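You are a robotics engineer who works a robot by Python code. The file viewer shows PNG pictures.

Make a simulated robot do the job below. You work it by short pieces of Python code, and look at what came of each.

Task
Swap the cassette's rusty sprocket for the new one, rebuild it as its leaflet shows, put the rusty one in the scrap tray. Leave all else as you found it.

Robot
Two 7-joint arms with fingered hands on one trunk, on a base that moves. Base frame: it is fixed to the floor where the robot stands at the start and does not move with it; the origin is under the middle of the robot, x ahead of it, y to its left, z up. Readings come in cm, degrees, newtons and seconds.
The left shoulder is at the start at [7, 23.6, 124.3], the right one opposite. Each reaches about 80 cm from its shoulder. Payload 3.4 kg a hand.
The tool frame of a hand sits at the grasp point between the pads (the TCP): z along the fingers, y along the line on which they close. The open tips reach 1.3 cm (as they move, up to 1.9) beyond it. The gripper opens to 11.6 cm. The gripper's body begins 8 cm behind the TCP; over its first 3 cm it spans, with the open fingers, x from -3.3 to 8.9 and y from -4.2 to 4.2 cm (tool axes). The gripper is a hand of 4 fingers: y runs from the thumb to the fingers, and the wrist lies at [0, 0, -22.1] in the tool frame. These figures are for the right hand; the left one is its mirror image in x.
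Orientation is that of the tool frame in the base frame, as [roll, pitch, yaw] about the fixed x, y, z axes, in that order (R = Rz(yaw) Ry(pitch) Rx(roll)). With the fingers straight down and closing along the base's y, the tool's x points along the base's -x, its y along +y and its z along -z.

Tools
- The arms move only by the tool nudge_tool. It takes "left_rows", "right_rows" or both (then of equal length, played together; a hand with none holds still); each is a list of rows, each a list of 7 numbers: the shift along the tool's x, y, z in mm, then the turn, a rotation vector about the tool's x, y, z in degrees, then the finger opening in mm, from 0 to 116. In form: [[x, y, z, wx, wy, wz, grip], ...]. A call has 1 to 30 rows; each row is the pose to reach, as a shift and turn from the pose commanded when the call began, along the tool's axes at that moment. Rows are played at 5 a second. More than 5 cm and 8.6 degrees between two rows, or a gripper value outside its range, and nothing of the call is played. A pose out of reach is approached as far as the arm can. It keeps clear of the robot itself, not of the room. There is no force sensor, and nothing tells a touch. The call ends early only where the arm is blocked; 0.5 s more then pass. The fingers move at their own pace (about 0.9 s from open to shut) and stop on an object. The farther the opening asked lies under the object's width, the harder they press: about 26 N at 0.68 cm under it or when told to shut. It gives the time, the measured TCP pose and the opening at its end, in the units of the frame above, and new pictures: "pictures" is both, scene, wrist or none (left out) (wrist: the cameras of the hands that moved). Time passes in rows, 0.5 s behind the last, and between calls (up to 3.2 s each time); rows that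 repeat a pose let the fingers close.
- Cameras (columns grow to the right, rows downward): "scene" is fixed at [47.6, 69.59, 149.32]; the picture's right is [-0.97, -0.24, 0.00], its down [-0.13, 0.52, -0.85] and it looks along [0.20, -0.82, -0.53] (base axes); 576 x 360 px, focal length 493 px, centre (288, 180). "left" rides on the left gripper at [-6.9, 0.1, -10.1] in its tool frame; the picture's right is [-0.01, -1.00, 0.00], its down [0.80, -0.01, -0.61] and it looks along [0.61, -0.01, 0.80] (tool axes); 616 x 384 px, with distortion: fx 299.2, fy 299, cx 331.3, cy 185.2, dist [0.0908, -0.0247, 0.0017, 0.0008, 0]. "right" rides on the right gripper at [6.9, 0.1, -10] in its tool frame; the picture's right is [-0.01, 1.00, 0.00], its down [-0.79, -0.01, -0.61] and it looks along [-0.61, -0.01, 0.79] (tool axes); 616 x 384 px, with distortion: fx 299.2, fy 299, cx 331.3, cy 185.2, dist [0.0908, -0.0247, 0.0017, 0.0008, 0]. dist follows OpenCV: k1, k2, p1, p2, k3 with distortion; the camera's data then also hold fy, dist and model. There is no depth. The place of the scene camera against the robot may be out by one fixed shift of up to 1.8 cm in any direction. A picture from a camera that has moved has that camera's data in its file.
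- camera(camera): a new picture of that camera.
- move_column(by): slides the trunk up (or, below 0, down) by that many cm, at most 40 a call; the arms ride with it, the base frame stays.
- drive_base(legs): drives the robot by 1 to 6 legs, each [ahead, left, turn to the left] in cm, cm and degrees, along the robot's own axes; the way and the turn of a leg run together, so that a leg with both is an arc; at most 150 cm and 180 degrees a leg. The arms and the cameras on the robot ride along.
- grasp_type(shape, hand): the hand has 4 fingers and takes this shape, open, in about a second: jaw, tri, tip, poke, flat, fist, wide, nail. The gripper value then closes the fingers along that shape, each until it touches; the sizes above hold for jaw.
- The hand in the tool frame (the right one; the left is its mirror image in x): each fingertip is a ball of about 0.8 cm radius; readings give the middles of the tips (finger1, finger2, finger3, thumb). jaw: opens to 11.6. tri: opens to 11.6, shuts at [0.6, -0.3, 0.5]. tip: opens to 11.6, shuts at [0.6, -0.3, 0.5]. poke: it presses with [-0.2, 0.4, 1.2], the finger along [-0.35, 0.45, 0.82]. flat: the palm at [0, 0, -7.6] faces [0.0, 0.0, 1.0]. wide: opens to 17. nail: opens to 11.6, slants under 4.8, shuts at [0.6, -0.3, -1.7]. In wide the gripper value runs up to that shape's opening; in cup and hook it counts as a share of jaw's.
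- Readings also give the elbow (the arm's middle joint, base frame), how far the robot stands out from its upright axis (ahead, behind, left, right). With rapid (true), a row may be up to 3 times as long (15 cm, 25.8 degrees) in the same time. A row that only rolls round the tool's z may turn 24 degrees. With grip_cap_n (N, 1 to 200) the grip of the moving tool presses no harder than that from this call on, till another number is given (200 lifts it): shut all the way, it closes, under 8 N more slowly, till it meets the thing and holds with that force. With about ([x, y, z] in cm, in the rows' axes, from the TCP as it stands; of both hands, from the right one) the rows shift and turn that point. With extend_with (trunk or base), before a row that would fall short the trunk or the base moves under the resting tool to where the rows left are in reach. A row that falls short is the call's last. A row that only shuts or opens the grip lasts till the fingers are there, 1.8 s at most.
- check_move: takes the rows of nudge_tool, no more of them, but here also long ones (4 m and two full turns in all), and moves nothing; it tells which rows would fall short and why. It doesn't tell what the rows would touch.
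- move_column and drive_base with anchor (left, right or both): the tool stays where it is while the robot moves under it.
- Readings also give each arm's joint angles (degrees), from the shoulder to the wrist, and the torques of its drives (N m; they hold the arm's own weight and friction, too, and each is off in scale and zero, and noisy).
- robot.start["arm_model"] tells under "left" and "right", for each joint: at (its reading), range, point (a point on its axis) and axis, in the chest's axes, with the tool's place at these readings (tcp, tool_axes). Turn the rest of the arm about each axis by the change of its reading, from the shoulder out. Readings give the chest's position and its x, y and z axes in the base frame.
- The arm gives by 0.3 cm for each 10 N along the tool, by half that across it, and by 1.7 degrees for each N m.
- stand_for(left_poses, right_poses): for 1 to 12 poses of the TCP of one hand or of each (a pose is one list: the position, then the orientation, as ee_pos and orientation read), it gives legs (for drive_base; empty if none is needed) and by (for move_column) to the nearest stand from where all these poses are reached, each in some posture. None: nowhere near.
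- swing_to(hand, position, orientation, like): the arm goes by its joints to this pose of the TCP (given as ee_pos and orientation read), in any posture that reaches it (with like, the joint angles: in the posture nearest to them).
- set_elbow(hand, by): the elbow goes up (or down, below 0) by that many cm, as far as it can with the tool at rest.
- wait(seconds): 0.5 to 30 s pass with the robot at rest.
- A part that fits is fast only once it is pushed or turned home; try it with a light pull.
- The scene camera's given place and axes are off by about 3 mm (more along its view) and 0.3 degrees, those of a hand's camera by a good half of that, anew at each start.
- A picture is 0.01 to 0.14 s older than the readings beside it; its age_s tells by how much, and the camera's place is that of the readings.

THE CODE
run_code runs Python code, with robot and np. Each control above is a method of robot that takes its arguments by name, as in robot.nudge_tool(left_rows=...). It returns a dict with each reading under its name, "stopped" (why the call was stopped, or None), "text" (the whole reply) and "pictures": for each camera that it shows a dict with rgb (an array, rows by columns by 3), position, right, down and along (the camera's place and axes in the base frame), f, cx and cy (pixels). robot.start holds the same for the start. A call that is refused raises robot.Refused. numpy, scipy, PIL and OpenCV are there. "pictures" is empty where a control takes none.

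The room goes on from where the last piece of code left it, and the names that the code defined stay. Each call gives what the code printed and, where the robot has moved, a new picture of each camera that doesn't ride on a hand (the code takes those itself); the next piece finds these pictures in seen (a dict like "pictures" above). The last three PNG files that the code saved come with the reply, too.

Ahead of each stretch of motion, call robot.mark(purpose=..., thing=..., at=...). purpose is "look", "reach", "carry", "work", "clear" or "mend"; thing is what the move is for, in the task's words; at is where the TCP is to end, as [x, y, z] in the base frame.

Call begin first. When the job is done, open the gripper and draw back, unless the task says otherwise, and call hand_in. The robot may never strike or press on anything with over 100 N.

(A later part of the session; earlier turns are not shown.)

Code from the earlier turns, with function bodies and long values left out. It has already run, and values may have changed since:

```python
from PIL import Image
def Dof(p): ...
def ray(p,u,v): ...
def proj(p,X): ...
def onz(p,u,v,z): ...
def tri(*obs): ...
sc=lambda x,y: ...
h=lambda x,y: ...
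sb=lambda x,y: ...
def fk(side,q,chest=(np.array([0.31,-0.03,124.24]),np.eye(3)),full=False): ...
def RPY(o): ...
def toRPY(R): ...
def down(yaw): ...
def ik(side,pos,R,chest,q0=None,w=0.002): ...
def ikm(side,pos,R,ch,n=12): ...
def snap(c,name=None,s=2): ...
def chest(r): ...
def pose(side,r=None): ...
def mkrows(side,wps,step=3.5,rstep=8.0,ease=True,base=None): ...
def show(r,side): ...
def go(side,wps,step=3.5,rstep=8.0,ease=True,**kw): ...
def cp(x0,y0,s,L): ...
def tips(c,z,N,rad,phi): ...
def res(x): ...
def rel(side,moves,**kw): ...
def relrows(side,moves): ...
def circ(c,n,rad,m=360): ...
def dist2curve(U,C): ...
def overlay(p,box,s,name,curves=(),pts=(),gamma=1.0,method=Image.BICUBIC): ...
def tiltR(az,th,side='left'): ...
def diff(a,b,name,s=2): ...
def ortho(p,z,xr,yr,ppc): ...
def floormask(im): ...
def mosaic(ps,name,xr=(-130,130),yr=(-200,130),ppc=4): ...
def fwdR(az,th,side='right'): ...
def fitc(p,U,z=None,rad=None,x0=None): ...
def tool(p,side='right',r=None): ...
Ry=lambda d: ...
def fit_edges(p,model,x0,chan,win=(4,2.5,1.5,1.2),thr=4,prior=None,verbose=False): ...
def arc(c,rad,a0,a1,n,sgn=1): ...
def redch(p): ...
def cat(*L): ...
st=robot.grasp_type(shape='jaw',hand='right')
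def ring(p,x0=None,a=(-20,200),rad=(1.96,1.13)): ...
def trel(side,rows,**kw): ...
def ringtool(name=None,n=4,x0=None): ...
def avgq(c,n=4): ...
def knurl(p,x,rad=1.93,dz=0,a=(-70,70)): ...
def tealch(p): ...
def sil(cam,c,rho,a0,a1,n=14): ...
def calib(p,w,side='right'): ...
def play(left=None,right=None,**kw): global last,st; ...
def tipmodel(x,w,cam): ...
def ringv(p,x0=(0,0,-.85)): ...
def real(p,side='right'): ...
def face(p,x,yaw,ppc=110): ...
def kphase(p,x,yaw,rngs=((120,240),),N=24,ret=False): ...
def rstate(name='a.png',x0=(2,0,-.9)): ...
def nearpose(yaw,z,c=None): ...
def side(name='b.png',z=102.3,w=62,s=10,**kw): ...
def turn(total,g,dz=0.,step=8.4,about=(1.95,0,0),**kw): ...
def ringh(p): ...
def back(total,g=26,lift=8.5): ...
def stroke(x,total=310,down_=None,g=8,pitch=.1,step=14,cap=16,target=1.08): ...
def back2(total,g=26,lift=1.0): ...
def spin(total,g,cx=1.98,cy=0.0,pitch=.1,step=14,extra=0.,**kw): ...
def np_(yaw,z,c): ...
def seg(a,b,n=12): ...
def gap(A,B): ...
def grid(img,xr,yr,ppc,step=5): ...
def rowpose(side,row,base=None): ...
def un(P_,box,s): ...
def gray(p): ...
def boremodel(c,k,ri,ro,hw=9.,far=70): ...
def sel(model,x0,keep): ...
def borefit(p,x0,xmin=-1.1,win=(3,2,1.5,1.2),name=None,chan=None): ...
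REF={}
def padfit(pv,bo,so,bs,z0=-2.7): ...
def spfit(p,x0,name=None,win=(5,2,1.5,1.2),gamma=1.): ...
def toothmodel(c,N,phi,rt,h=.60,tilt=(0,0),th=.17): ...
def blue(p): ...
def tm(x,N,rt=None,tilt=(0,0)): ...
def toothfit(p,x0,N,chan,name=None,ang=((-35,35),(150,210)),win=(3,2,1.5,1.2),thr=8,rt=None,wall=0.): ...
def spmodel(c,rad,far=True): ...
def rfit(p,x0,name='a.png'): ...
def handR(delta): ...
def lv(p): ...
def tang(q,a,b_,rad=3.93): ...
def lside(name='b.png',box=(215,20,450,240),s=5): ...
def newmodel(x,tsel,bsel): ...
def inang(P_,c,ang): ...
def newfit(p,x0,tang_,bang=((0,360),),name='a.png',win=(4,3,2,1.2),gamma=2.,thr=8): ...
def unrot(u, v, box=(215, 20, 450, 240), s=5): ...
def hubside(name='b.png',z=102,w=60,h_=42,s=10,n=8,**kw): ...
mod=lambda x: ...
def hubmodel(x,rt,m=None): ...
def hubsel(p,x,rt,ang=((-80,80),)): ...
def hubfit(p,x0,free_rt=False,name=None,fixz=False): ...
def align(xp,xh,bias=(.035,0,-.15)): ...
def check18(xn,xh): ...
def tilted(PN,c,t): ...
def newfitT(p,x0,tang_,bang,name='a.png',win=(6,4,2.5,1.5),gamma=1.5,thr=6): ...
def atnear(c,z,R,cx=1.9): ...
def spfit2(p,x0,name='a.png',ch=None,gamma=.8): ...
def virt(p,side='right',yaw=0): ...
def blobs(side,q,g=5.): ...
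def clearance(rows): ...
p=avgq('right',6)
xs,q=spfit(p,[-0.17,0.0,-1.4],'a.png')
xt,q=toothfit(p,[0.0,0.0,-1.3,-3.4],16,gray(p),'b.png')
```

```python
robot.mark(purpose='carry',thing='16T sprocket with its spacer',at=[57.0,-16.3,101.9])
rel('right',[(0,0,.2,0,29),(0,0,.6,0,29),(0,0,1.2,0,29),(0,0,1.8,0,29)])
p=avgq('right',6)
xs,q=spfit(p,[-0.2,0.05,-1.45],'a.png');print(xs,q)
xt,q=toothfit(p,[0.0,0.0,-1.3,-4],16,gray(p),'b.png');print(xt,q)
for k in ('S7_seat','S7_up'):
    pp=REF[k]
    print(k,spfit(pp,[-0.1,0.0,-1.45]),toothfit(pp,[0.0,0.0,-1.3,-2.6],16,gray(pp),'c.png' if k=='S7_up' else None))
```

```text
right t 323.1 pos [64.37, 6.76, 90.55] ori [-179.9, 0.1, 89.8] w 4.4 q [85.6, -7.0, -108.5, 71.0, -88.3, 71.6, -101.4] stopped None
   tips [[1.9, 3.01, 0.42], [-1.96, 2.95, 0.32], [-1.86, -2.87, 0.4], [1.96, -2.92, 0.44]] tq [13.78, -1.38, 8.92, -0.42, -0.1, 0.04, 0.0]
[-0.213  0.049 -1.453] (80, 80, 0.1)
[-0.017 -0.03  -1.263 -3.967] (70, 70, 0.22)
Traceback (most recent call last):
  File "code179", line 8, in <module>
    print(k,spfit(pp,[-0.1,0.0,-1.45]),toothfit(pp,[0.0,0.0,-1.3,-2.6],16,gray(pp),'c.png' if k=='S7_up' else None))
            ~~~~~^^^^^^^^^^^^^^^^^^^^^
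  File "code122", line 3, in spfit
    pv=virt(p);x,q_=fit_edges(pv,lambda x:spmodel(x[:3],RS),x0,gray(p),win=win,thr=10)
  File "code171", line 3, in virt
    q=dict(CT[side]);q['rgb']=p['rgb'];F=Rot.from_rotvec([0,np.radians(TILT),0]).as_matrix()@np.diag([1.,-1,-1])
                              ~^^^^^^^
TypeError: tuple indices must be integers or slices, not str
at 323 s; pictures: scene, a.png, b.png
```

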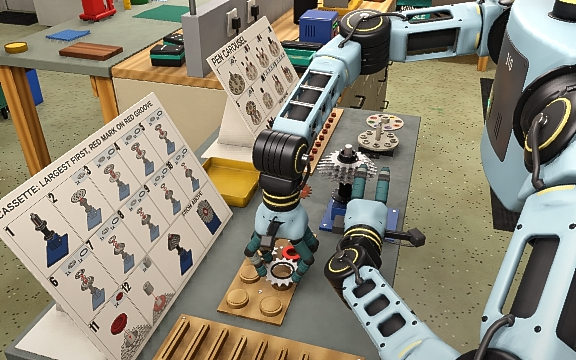

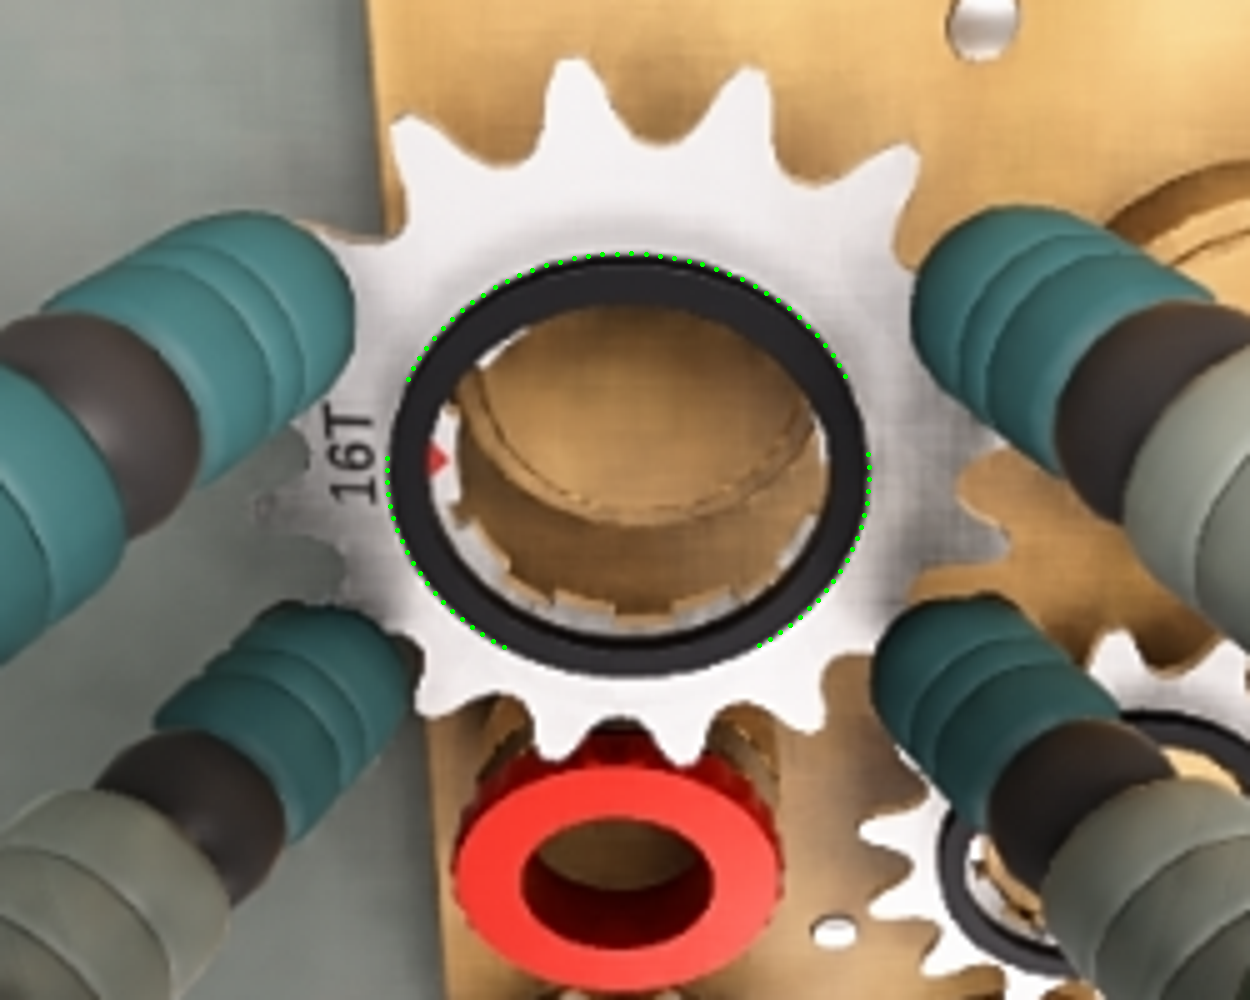

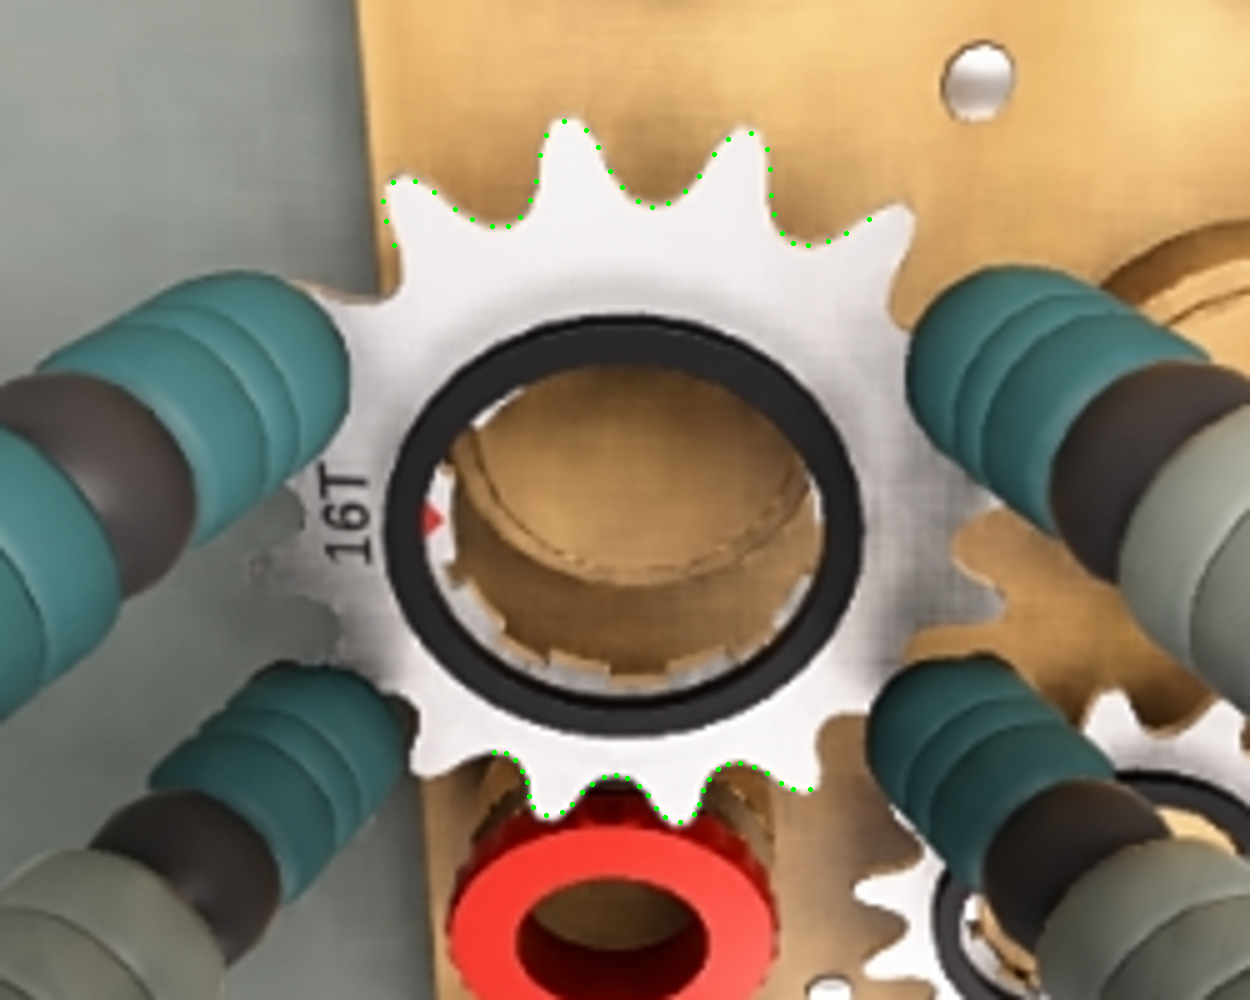

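```python
for k in ('S7_seat','S7_up'):
    t=REF[k];print(k,[type(x) for x in t],[x for x in t if not isinstance(x,dict)])
    pp=[x for x in t if isinstance(x,dict) and 'rgb' in x][0]
    print(k,spfit(pp,[-0.1,0.0,-1.45]),toothfit(pp,[0.0,0.0,-1.3,-2.6],16,gray(pp),'c.png' if k=='S7_up' else 'b.png'))
rows=mkrows('right',[((66.3,5.0,92.5),down(90),29),((67,0,96),None,None),((66.5,-6,101.5),None,None),((63,-11.5,105.6),None,None),((58.5,-15.3,106.2),None,None),((57.0,-16.25,105.9),None,None)],step=1.6)
print(len(rows),clearance(rows))
```

```text
S7_seat [<class 'dict'>, <class 'tuple'>, <class 'numpy.ndarray'>] [(array([ 56.89, -16.37, 101.92]), array([[ 0.003,  1.   , -0.002],
       [ 1.   , -0.003,  0.005],
       [ 0.005, -0.002, -1.   ]])), array([ 0.117,  0.008, -1.442])]
S7_seat (array([ 0.118,  0.007, -1.438]), (79, 80, 0.1)) (array([-0.091, -0.007, -1.31 , -3.023]), (21, 70, 0.3))
S7_up [<class 'dict'>, <class 'tuple'>, <class 'numpy.ndarray'>] [(array([ 56.96, -16.37, 103.28]), array([[ 0.003,  1.   , -0.002],
       [ 1.   , -0.003,  0.005],
       [ 0.005, -0.002, -1.   ]])), array([ 0.156,  0.005, -1.483])]
S7_up (array([ 0.158,  0.005, -1.478]), (80, 80, 0.09)) (array([ 0.227, -0.002, -1.366, -3.272]), (67, 70, 0.15))
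22 [4.3, 5.1, 5.6, 5.8, 6.3, 6.9, 7.5, 8.1, 7.9, 7.7, 7.2, 6.8, 6.3, 6.0, 6.0, 6.3, 6.6, 6.7, 7.0, 7.5, 8.0, 8.3]
at 323 s; pictures: b.png, c.png
```

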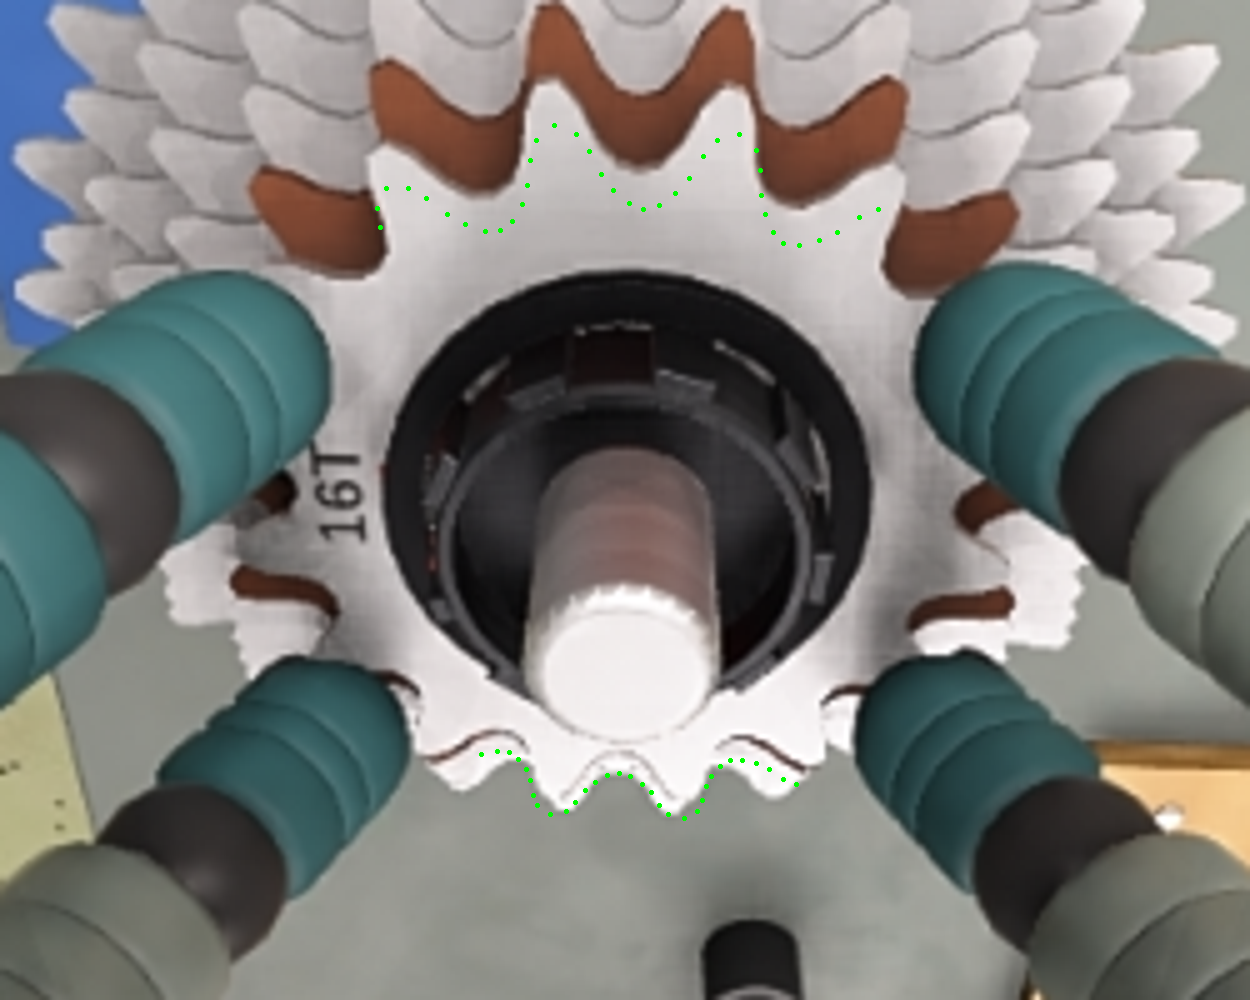

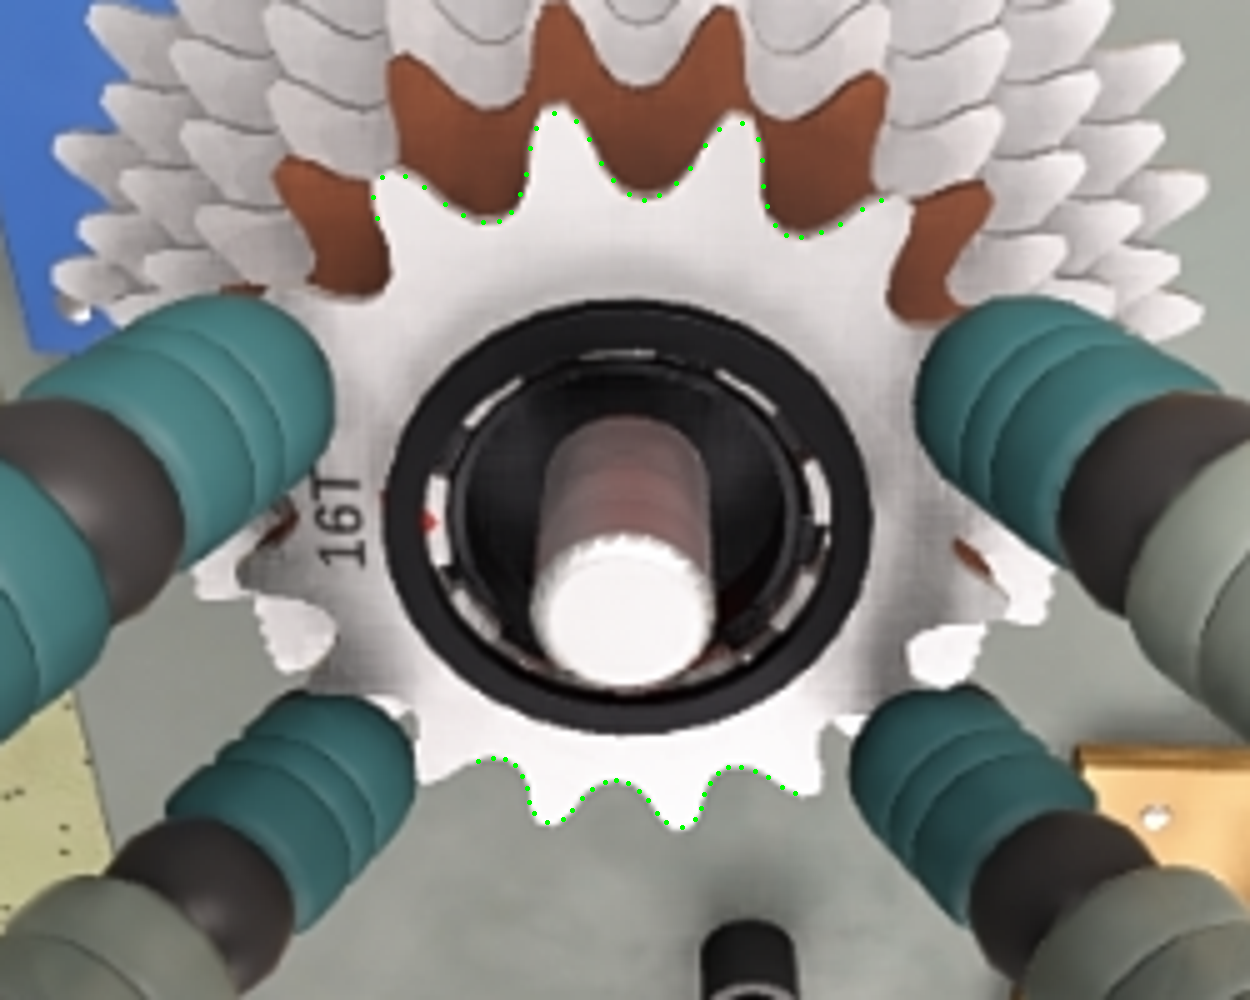

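```python
rows=mkrows('right',[((66.0,4.8,92.8),down(90),29),((66.5,0,96.5),None,None),((66,-6,101.8),None,None),((62.5,-11.8,105.7),None,None),((58.5,-15.2,106.2),None,None),((56.97,-16.15,105.7),None,None),((56.97,-16.15,104.2),None,None,1.2)],step=2.4)
print(len(rows),clearance(rows))
play(right=rows)
p=avgq('right',8)
xs,q=spfit(p,[-0.2,0.05,-1.45],'a.png');print(xs,q)
xt,q=toothfit(p,[-0.02,-0.03,-1.27,-4],16,gray(p));print(xt,q)
xh,q=hubfit(p,[-0.1,0,-4.2,87.5],name='b.png');print(xh,q)
```

```text
16 [4.5, 5.2, 5.5, 6.2, 7.3, 7.4, 7.0, 6.5, 5.7, 5.7, 6.3, 6.6, 7.2, 8.0, 8.1, 8.0]
right t 327.1 pos [57.07, -16.34, 104.23] ori [-179.9, 0.1, 90.2] w 4.39 q [104.5, 47.7, -102.7, 129.3, -83.6, 82.5, -100.1] stopped None
   tips [[1.9, 3.01, 0.42], [-1.96, 2.95, 0.32], [-1.86, -2.87, 0.4], [1.96, -2.92, 0.44]] tq [9.75, -1.15, 8.27, -0.3, -0.26, -0.08, 0.04]
[-0.21   0.024 -1.475] (80, 80, 0.11)
[-0.057 -0.035 -1.332 -3.694] (68, 70, 0.21)
[ 0.032  0.221 -4.198 87.116] (52, 68, 0.26)
at 327 s; pictures: scene, a.png, b.png
```

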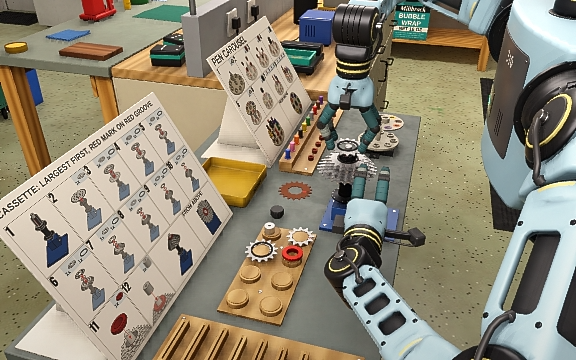

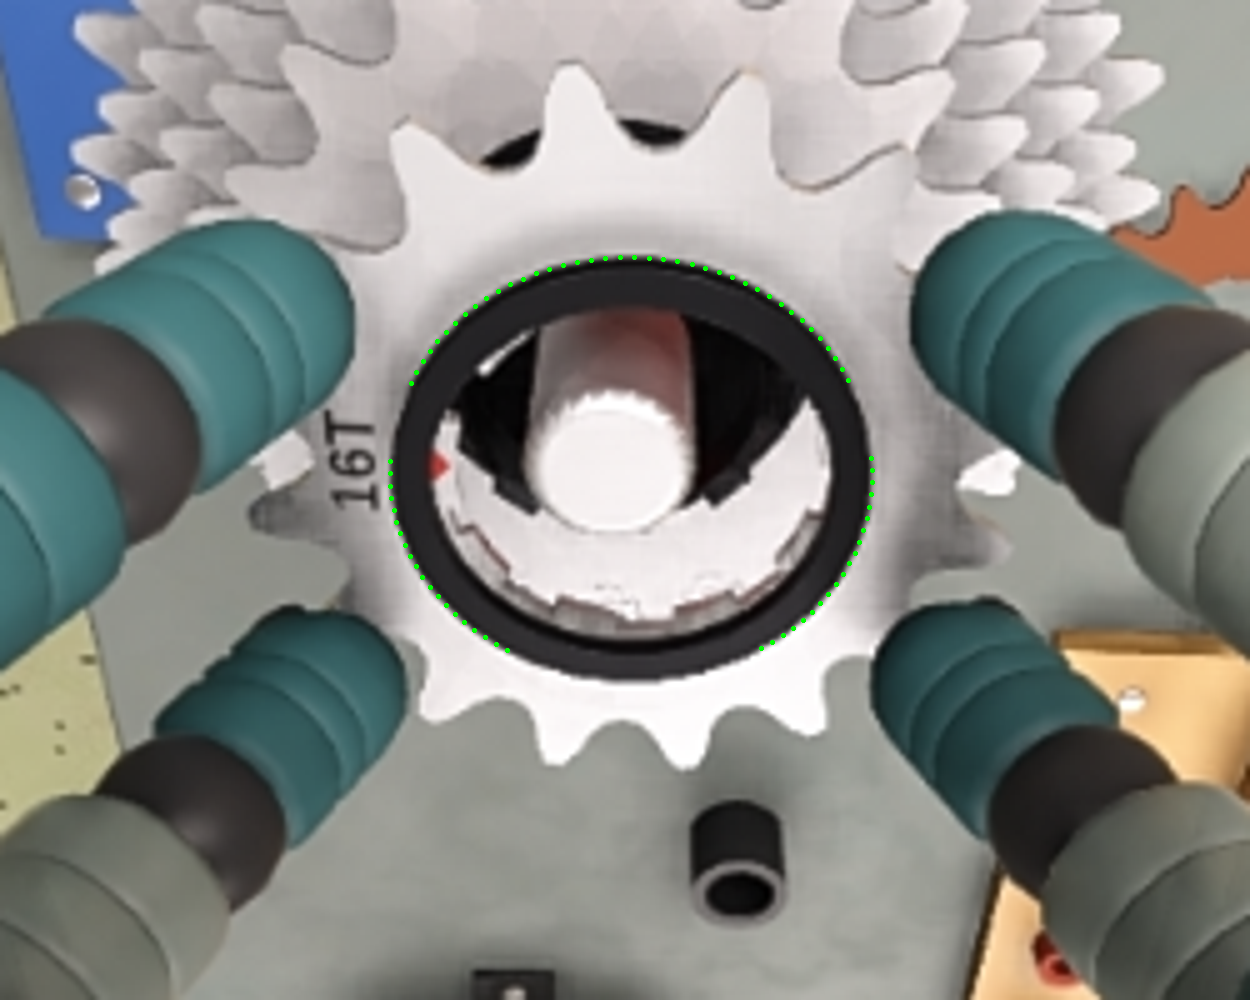

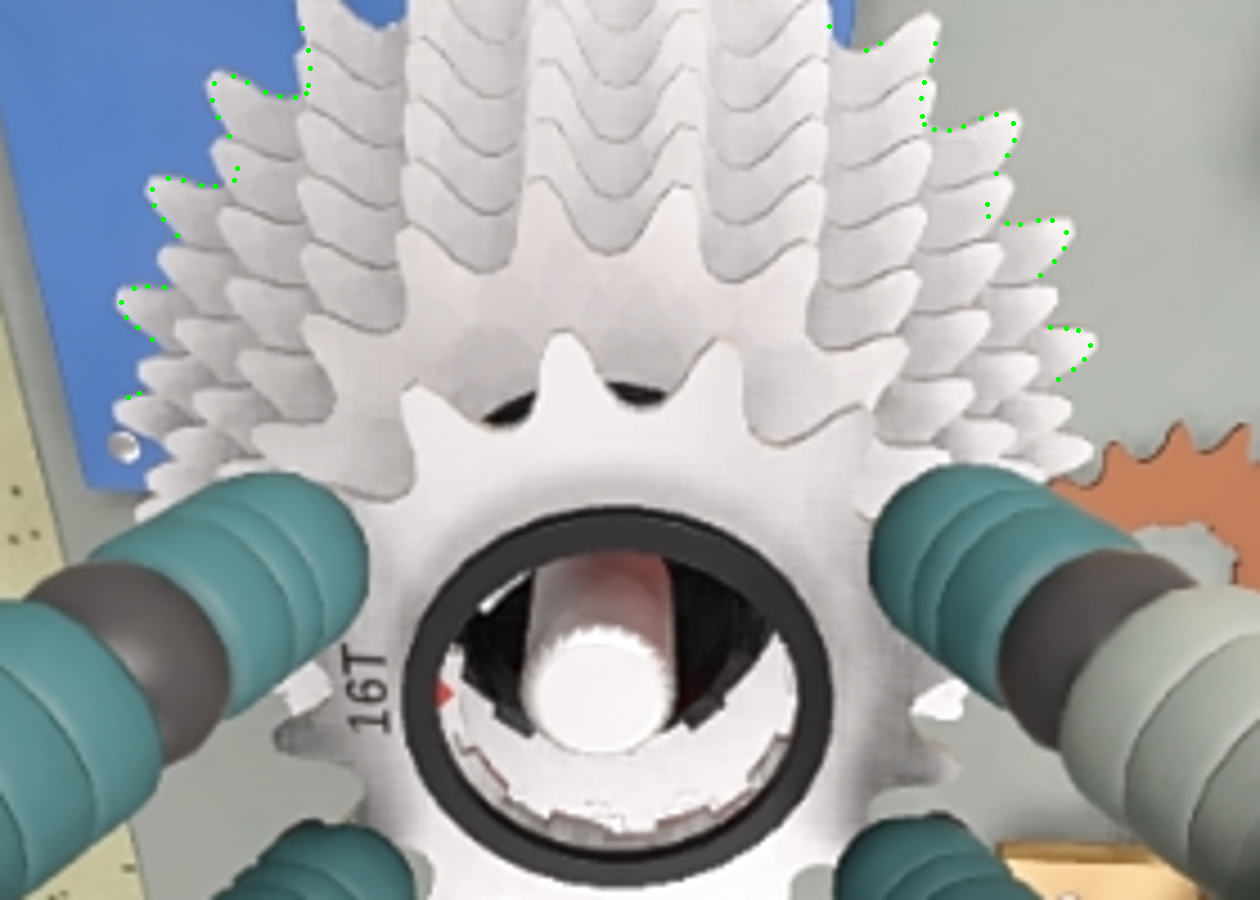

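```python
def f2(pp,x0,N,z,ang=((-35,35),(150,210))):
    pv=virt(pp);P0_,N0_,F_=tm(x0,N);a=np.degrees(np.arctan2(P0_[:,1]-x0[1],P0_[:,0]-x0[0]))
    m=np.zeros(len(a),bool)
    for a0,a1 in ang:m|=((a-a0)%360)<(a1-a0)
    def mod(y):
        P_,Nn,_=tm([y[0],y[1],z,y[2]],N);return P_[m],Nn[m]
    return fit_edges(pv,mod,[x0[0],x0[1],x0[3]],gray(pp),win=(3,2,1.5,1.2),thr=8)
for k,z in (('S7_seat',-1.9),('S7_up',-3.25)):
    pp=REF[k][0]
    xs_,_=spfit(pp,[0.13,0.0,-1.45])
    print(k,'sp',xs_,'hub',hubfit(pp,[0.15,0,z,87.4]),'t',toothfit(pp,[0.2,0,-1.35,-3],16,gray(pp)),'tz',f2(pp,[0.15,0,-1.4,-3],16,xs_[2]))
print('now',f2(p,[-.15,0,-1.4,-3.7],16,xs[2]))
hubside('c.png',w=70,h_=45,s=9)
```

```text
S7_seat sp [ 0.118  0.007 -1.439] hub (array([ 0.057,  0.022, -1.881, 87.66 ]), (62, 76, 0.34)) t (array([ 0.156,  0.005, -1.398, -2.475]), (66, 70, 0.2)) tz (array([ 0.138,  0.008, -2.491]), (65, 70, 0.2))
S7_up sp [ 0.156  0.005 -1.483] hub (array([ 0.085,  0.031, -3.067, 87.564]), (57, 67, 0.33)) t (array([ 0.229, -0.002, -1.364, -3.274]), (67, 70, 0.17)) tz (array([ 0.175,  0.004, -3.291]), (65, 70, 0.31))
now (array([-0.118, -0.016, -3.867]), (59, 69, 0.3))
at 327 s; pictures: c.png
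```

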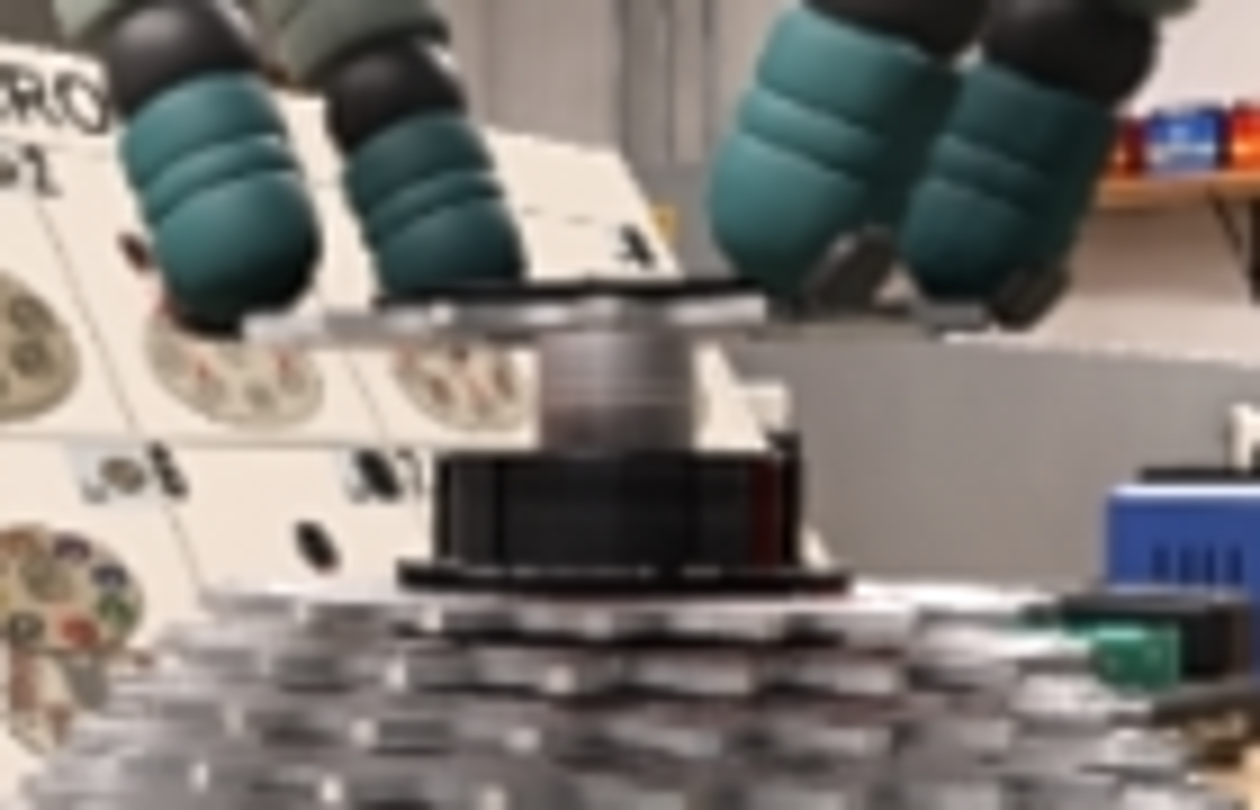

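```python
xp=[-0.118,-0.016,xs[2],-3.8+90]
dx,dy,dr=align(xp,xh,bias=(.06,-.02,-.15));print(dx,dy,dr)
trel('right',[[dx*.7,dy*.7,4,0,0,dr*.7,29],[dx,dy,7.5,0,0,dr,29],[dx,dy,9,0,0,dr,29]])
p=avgq('right',8)
xs,q=spfit(p,[-0.2,0.03,-1.47],'a.png',gamma=.7);print(xs,q)
xt,q=f2(p,[-.12,0,-1.4,-3.7],16,xs[2]);print(xt,q)
xh,q=hubfit(p,[-0.17,0,-3.3,86.3],name='b.png');print(xh,q)
print(hubfit(p,[-0.17,0,-3.3,86.3],fixz=True))
hubside('c.png',w=70,h_=45,s=9);
```

```text
2.096854815634654 -2.166217673939339 -0.7659371389887895
right t 328.2 pos [56.9, -16.09, 103.27] ori [-179.8, 0.1, 90.8] w 4.39 q [103.5, 47.1, -103.5, 129.7, -85.1, 81.7, -99.7] stopped None
   tips [[1.9, 3.01, 0.42], [-1.96, 2.95, 0.32], [-1.86, -2.87, 0.4], [1.96, -2.92, 0.44]] tq [9.69, -0.54, 8.13, -0.39, -0.22, -0.13, 0.02]
[-0.212  0.024 -1.478] (80, 80, 0.1)
[-0.124 -0.019 -3.8  ] (63, 69, 0.22)
[-0.189 -0.053 -3.262 86.575] (68, 79, 0.31)
(array([-0.202, -0.058, -3.3  , 86.608]), (63, 79, 0.31))
at 328 s; pictures: scene, a.png, b.png, c.png
```

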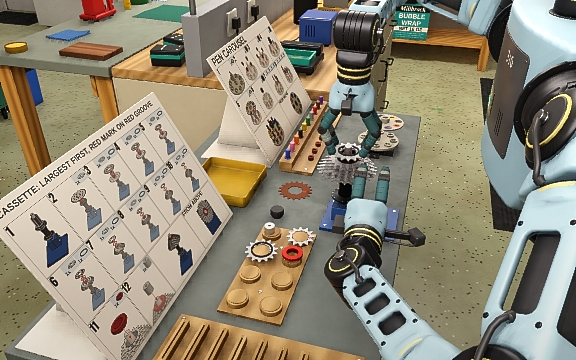

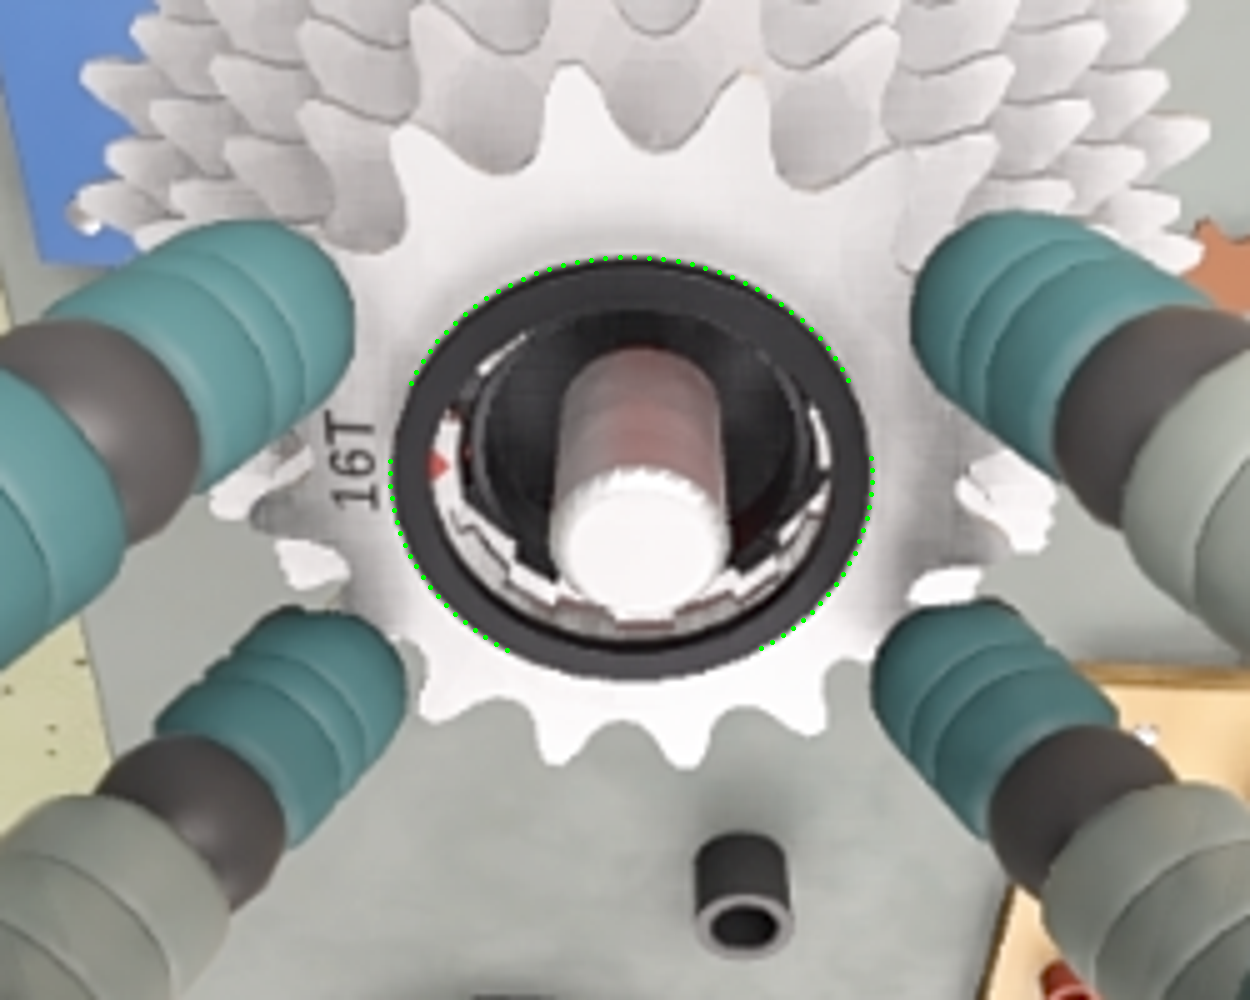

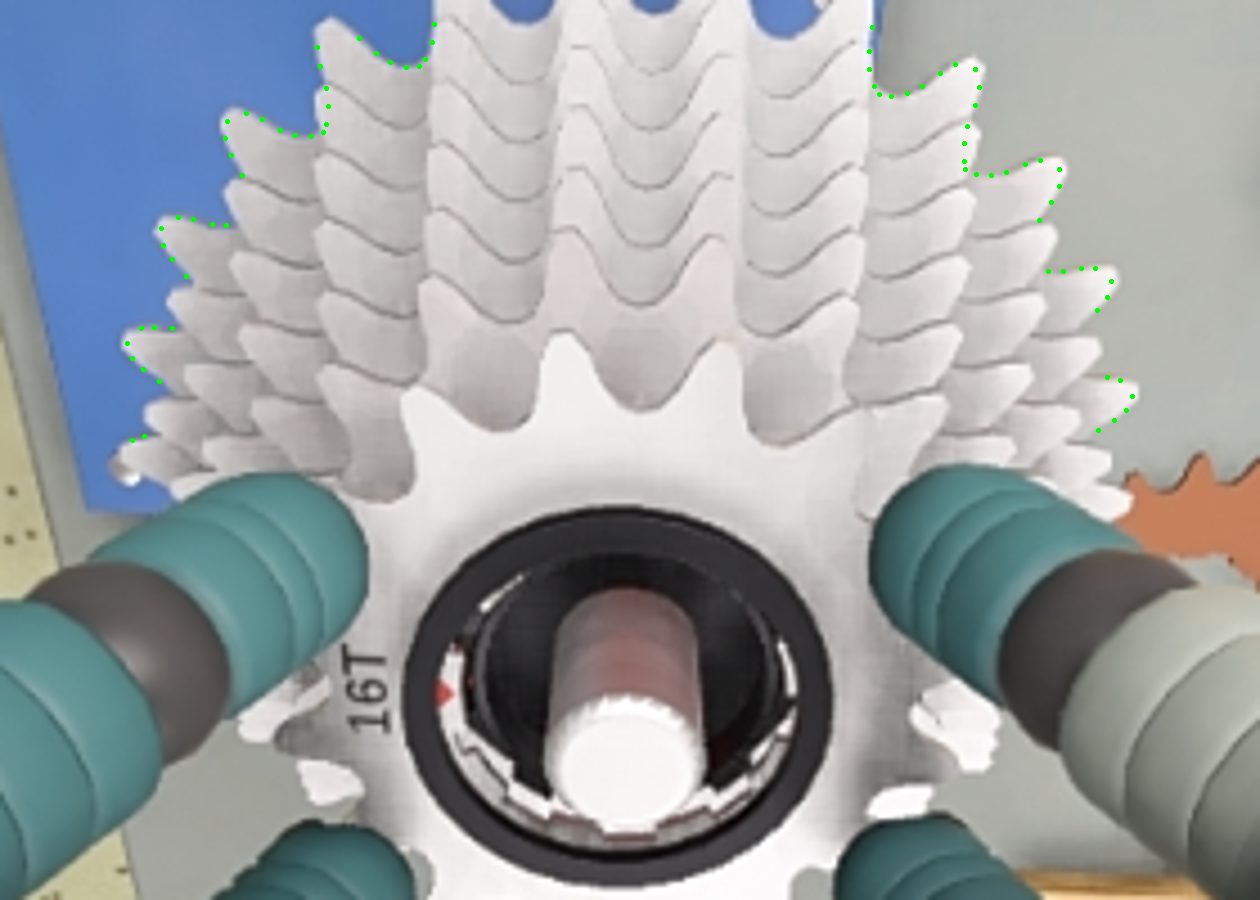

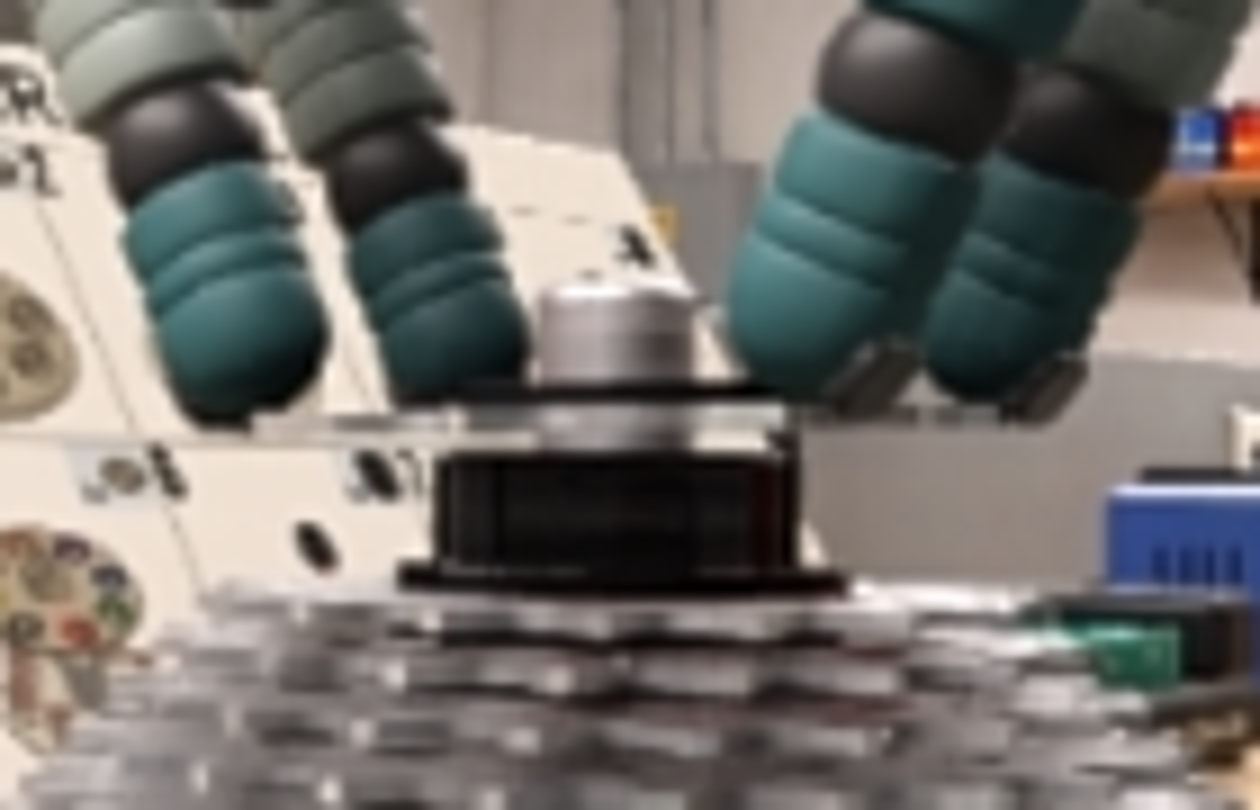

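```python
trel('right',[[0.1,0.6,1,0,0,-.2,29],[0.1,0.6,2.5,0,0,-.2,29],[0.1,0.6,4,0,0,-.2,29],[0.1,0.6,6,0,0,-.2,29]])
p=avgq('right',8)
xs,q=spfit(p,[-0.2,0.03,-1.47],'a.png',gamma=.7);print(xs,q)
xt,q=f2(p,[-.12,0,-1.4,-3.7],16,-1.47);print(xt,q)
xh,q=hubfit(p,[-0.17,0,-2.7,86.3]);print(xh,q)
hubside('c.png',w=70,h_=45,s=9);
```

```text
right t 329.2 pos [56.94, -16.11, 103.28] ori [179.9, 0.0, 91.1] w 4.39 q [103.1, 47.2, -103.7, 129.5, -85.8, 81.3, -100.2] stopped None
   tips [[1.9, 3.01, 0.42], [-1.96, 2.95, 0.32], [-1.86, -2.87, 0.4], [1.96, -2.92, 0.44]] tq [7.26, -1.35, 5.42, -0.54, -0.16, -0.19, 0.05]
[-0.217  0.024 -1.471] (80, 80, 0.1)
[-0.127 -0.019 -3.769] (63, 69, 0.27)
[-0.198  0.092 -3.036 86.228] (74, 90, 0.32)
at 329 s; pictures: scene, a.png, c.png
```

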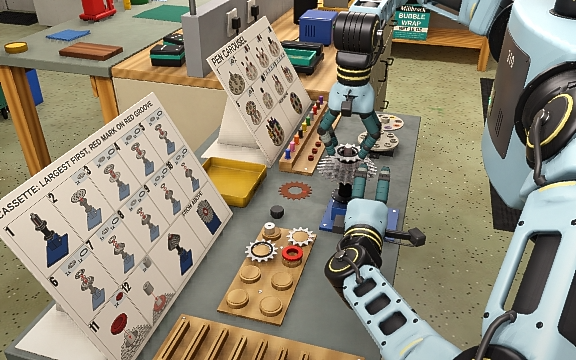

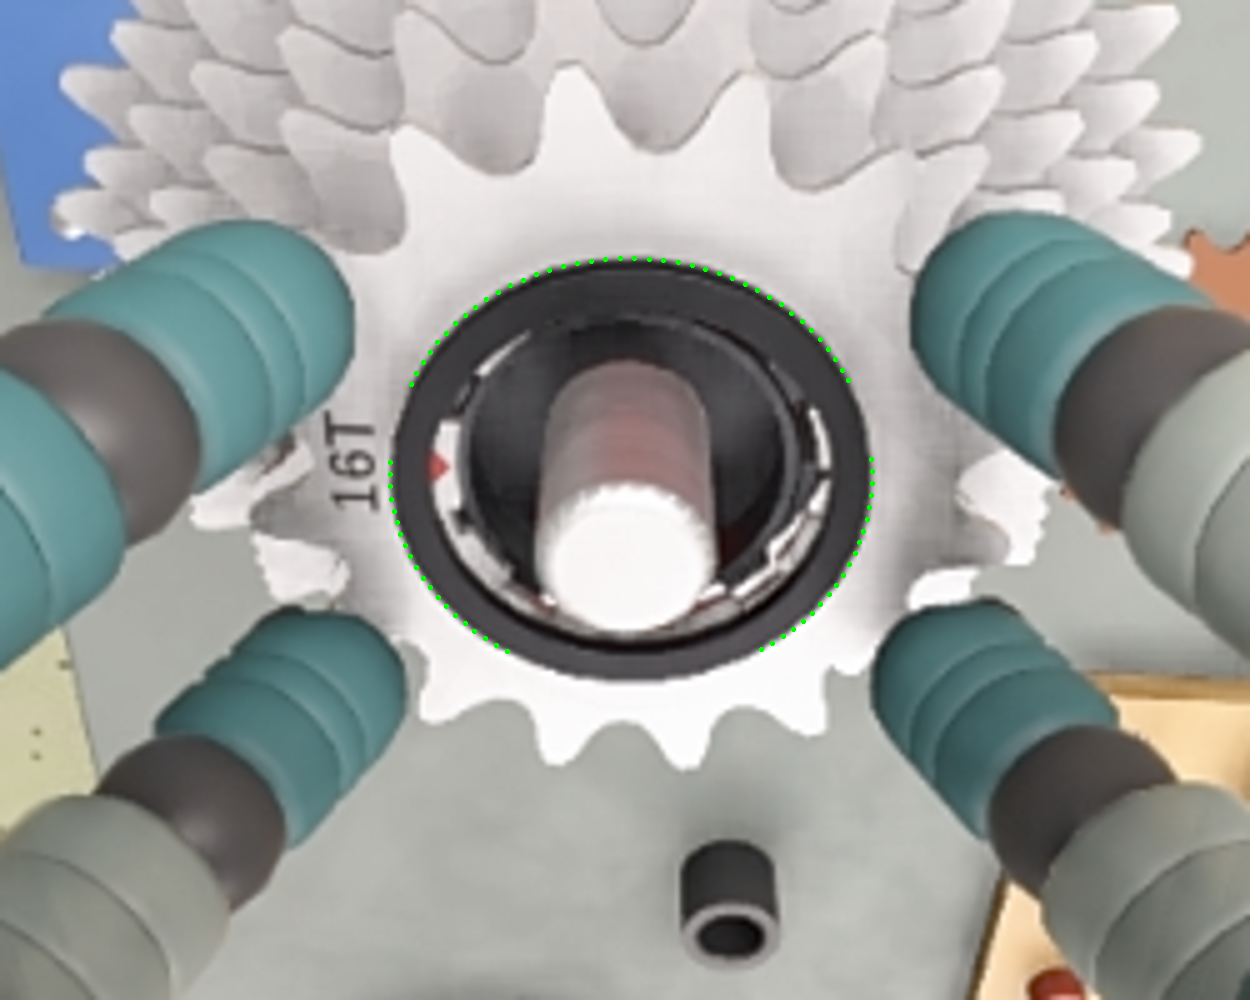

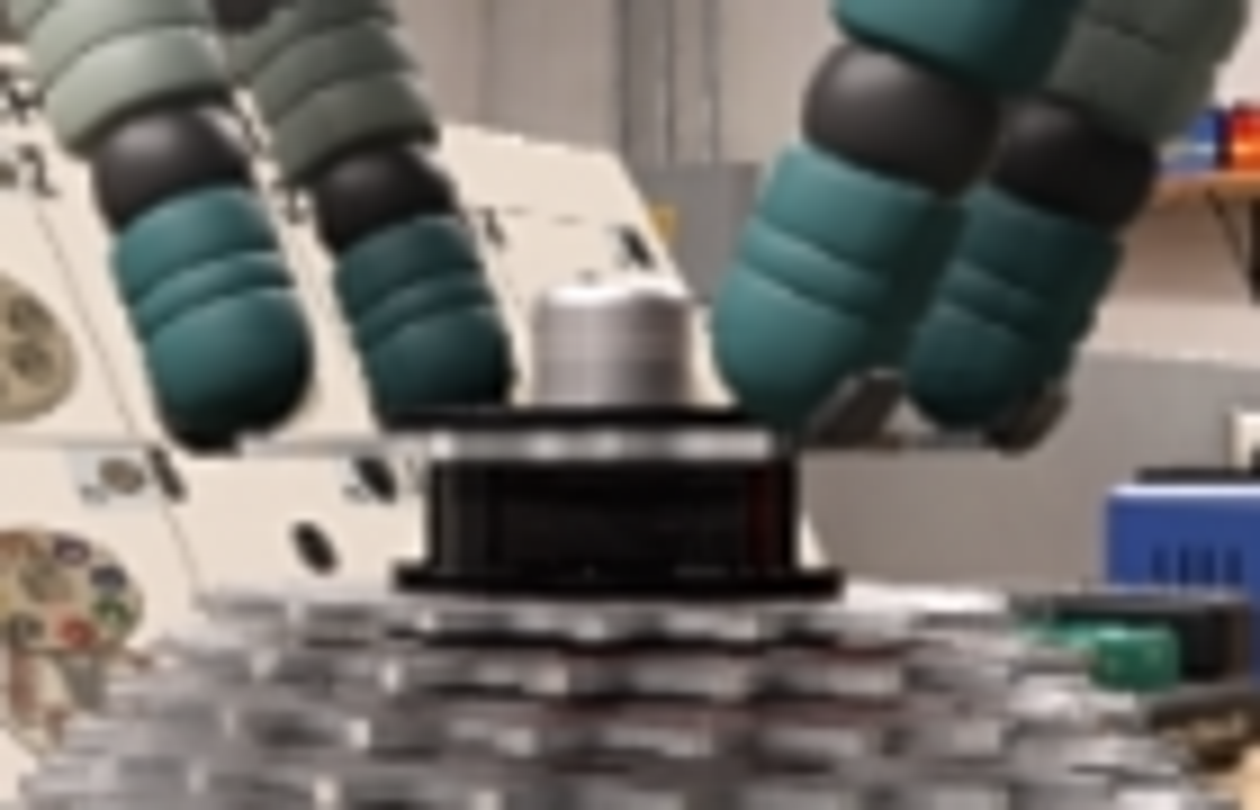

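```python
trel('right',[[0,-0.3,-2,0,0,0,29],[0,-0.6,-3,0,0,0,29]])
def look(z18,zs=-1.47,N=16,ph=-3.7,xy=(-.12,0),sp=(-0.2,0.03),dospacer=True):
    global p,xs,xt,xh
    p=avgq('right',8)
    if dospacer: xs,q=spfit(p,[*sp,zs],'a.png',gamma=.7);print('spacer',xs,q)
    xt,q=f2(p,[*xy,zs,ph],N,zs);print('part',xt,q)
    xh,q=hubfit(p,[xy[0]-.06,xy[1],z18,ph+90]);print('hub',xh,q)
    print('hub-part',np.round([xh[0]+.06-xt[0],xh[1]-.02-xt[1],xh[3]-.15-90-xt[2]],3))
    hubside('c.png',w=70,h_=45,s=9)
look(-3.0)
```

```text
right t 329.9 pos [56.92, -16.13, 102.92] ori [179.9, 0.0, 91.1] w 4.39 q [104.5, 47.0, -105.0, 129.8, -85.3, 80.5, -100.0] stopped None
   tips [[1.9, 3.01, 0.42], [-1.91, 2.89, 0.43], [-1.86, -2.87, 0.4], [1.96, -2.92, 0.44]] tq [10.86, -1.25, 8.0, -0.17, -0.12, -0.04, 0.06]
spacer [-0.192  0.031 -1.484] (80, 80, 0.1)
part [-0.123 -0.012 -3.709] (64, 69, 0.32)
hub [-0.183  0.021 -2.872 86.3  ] (72, 83, 0.35)
hub-part [-0.     0.013 -0.141]
at 330 s; pictures: scene, a.png, c.png
```

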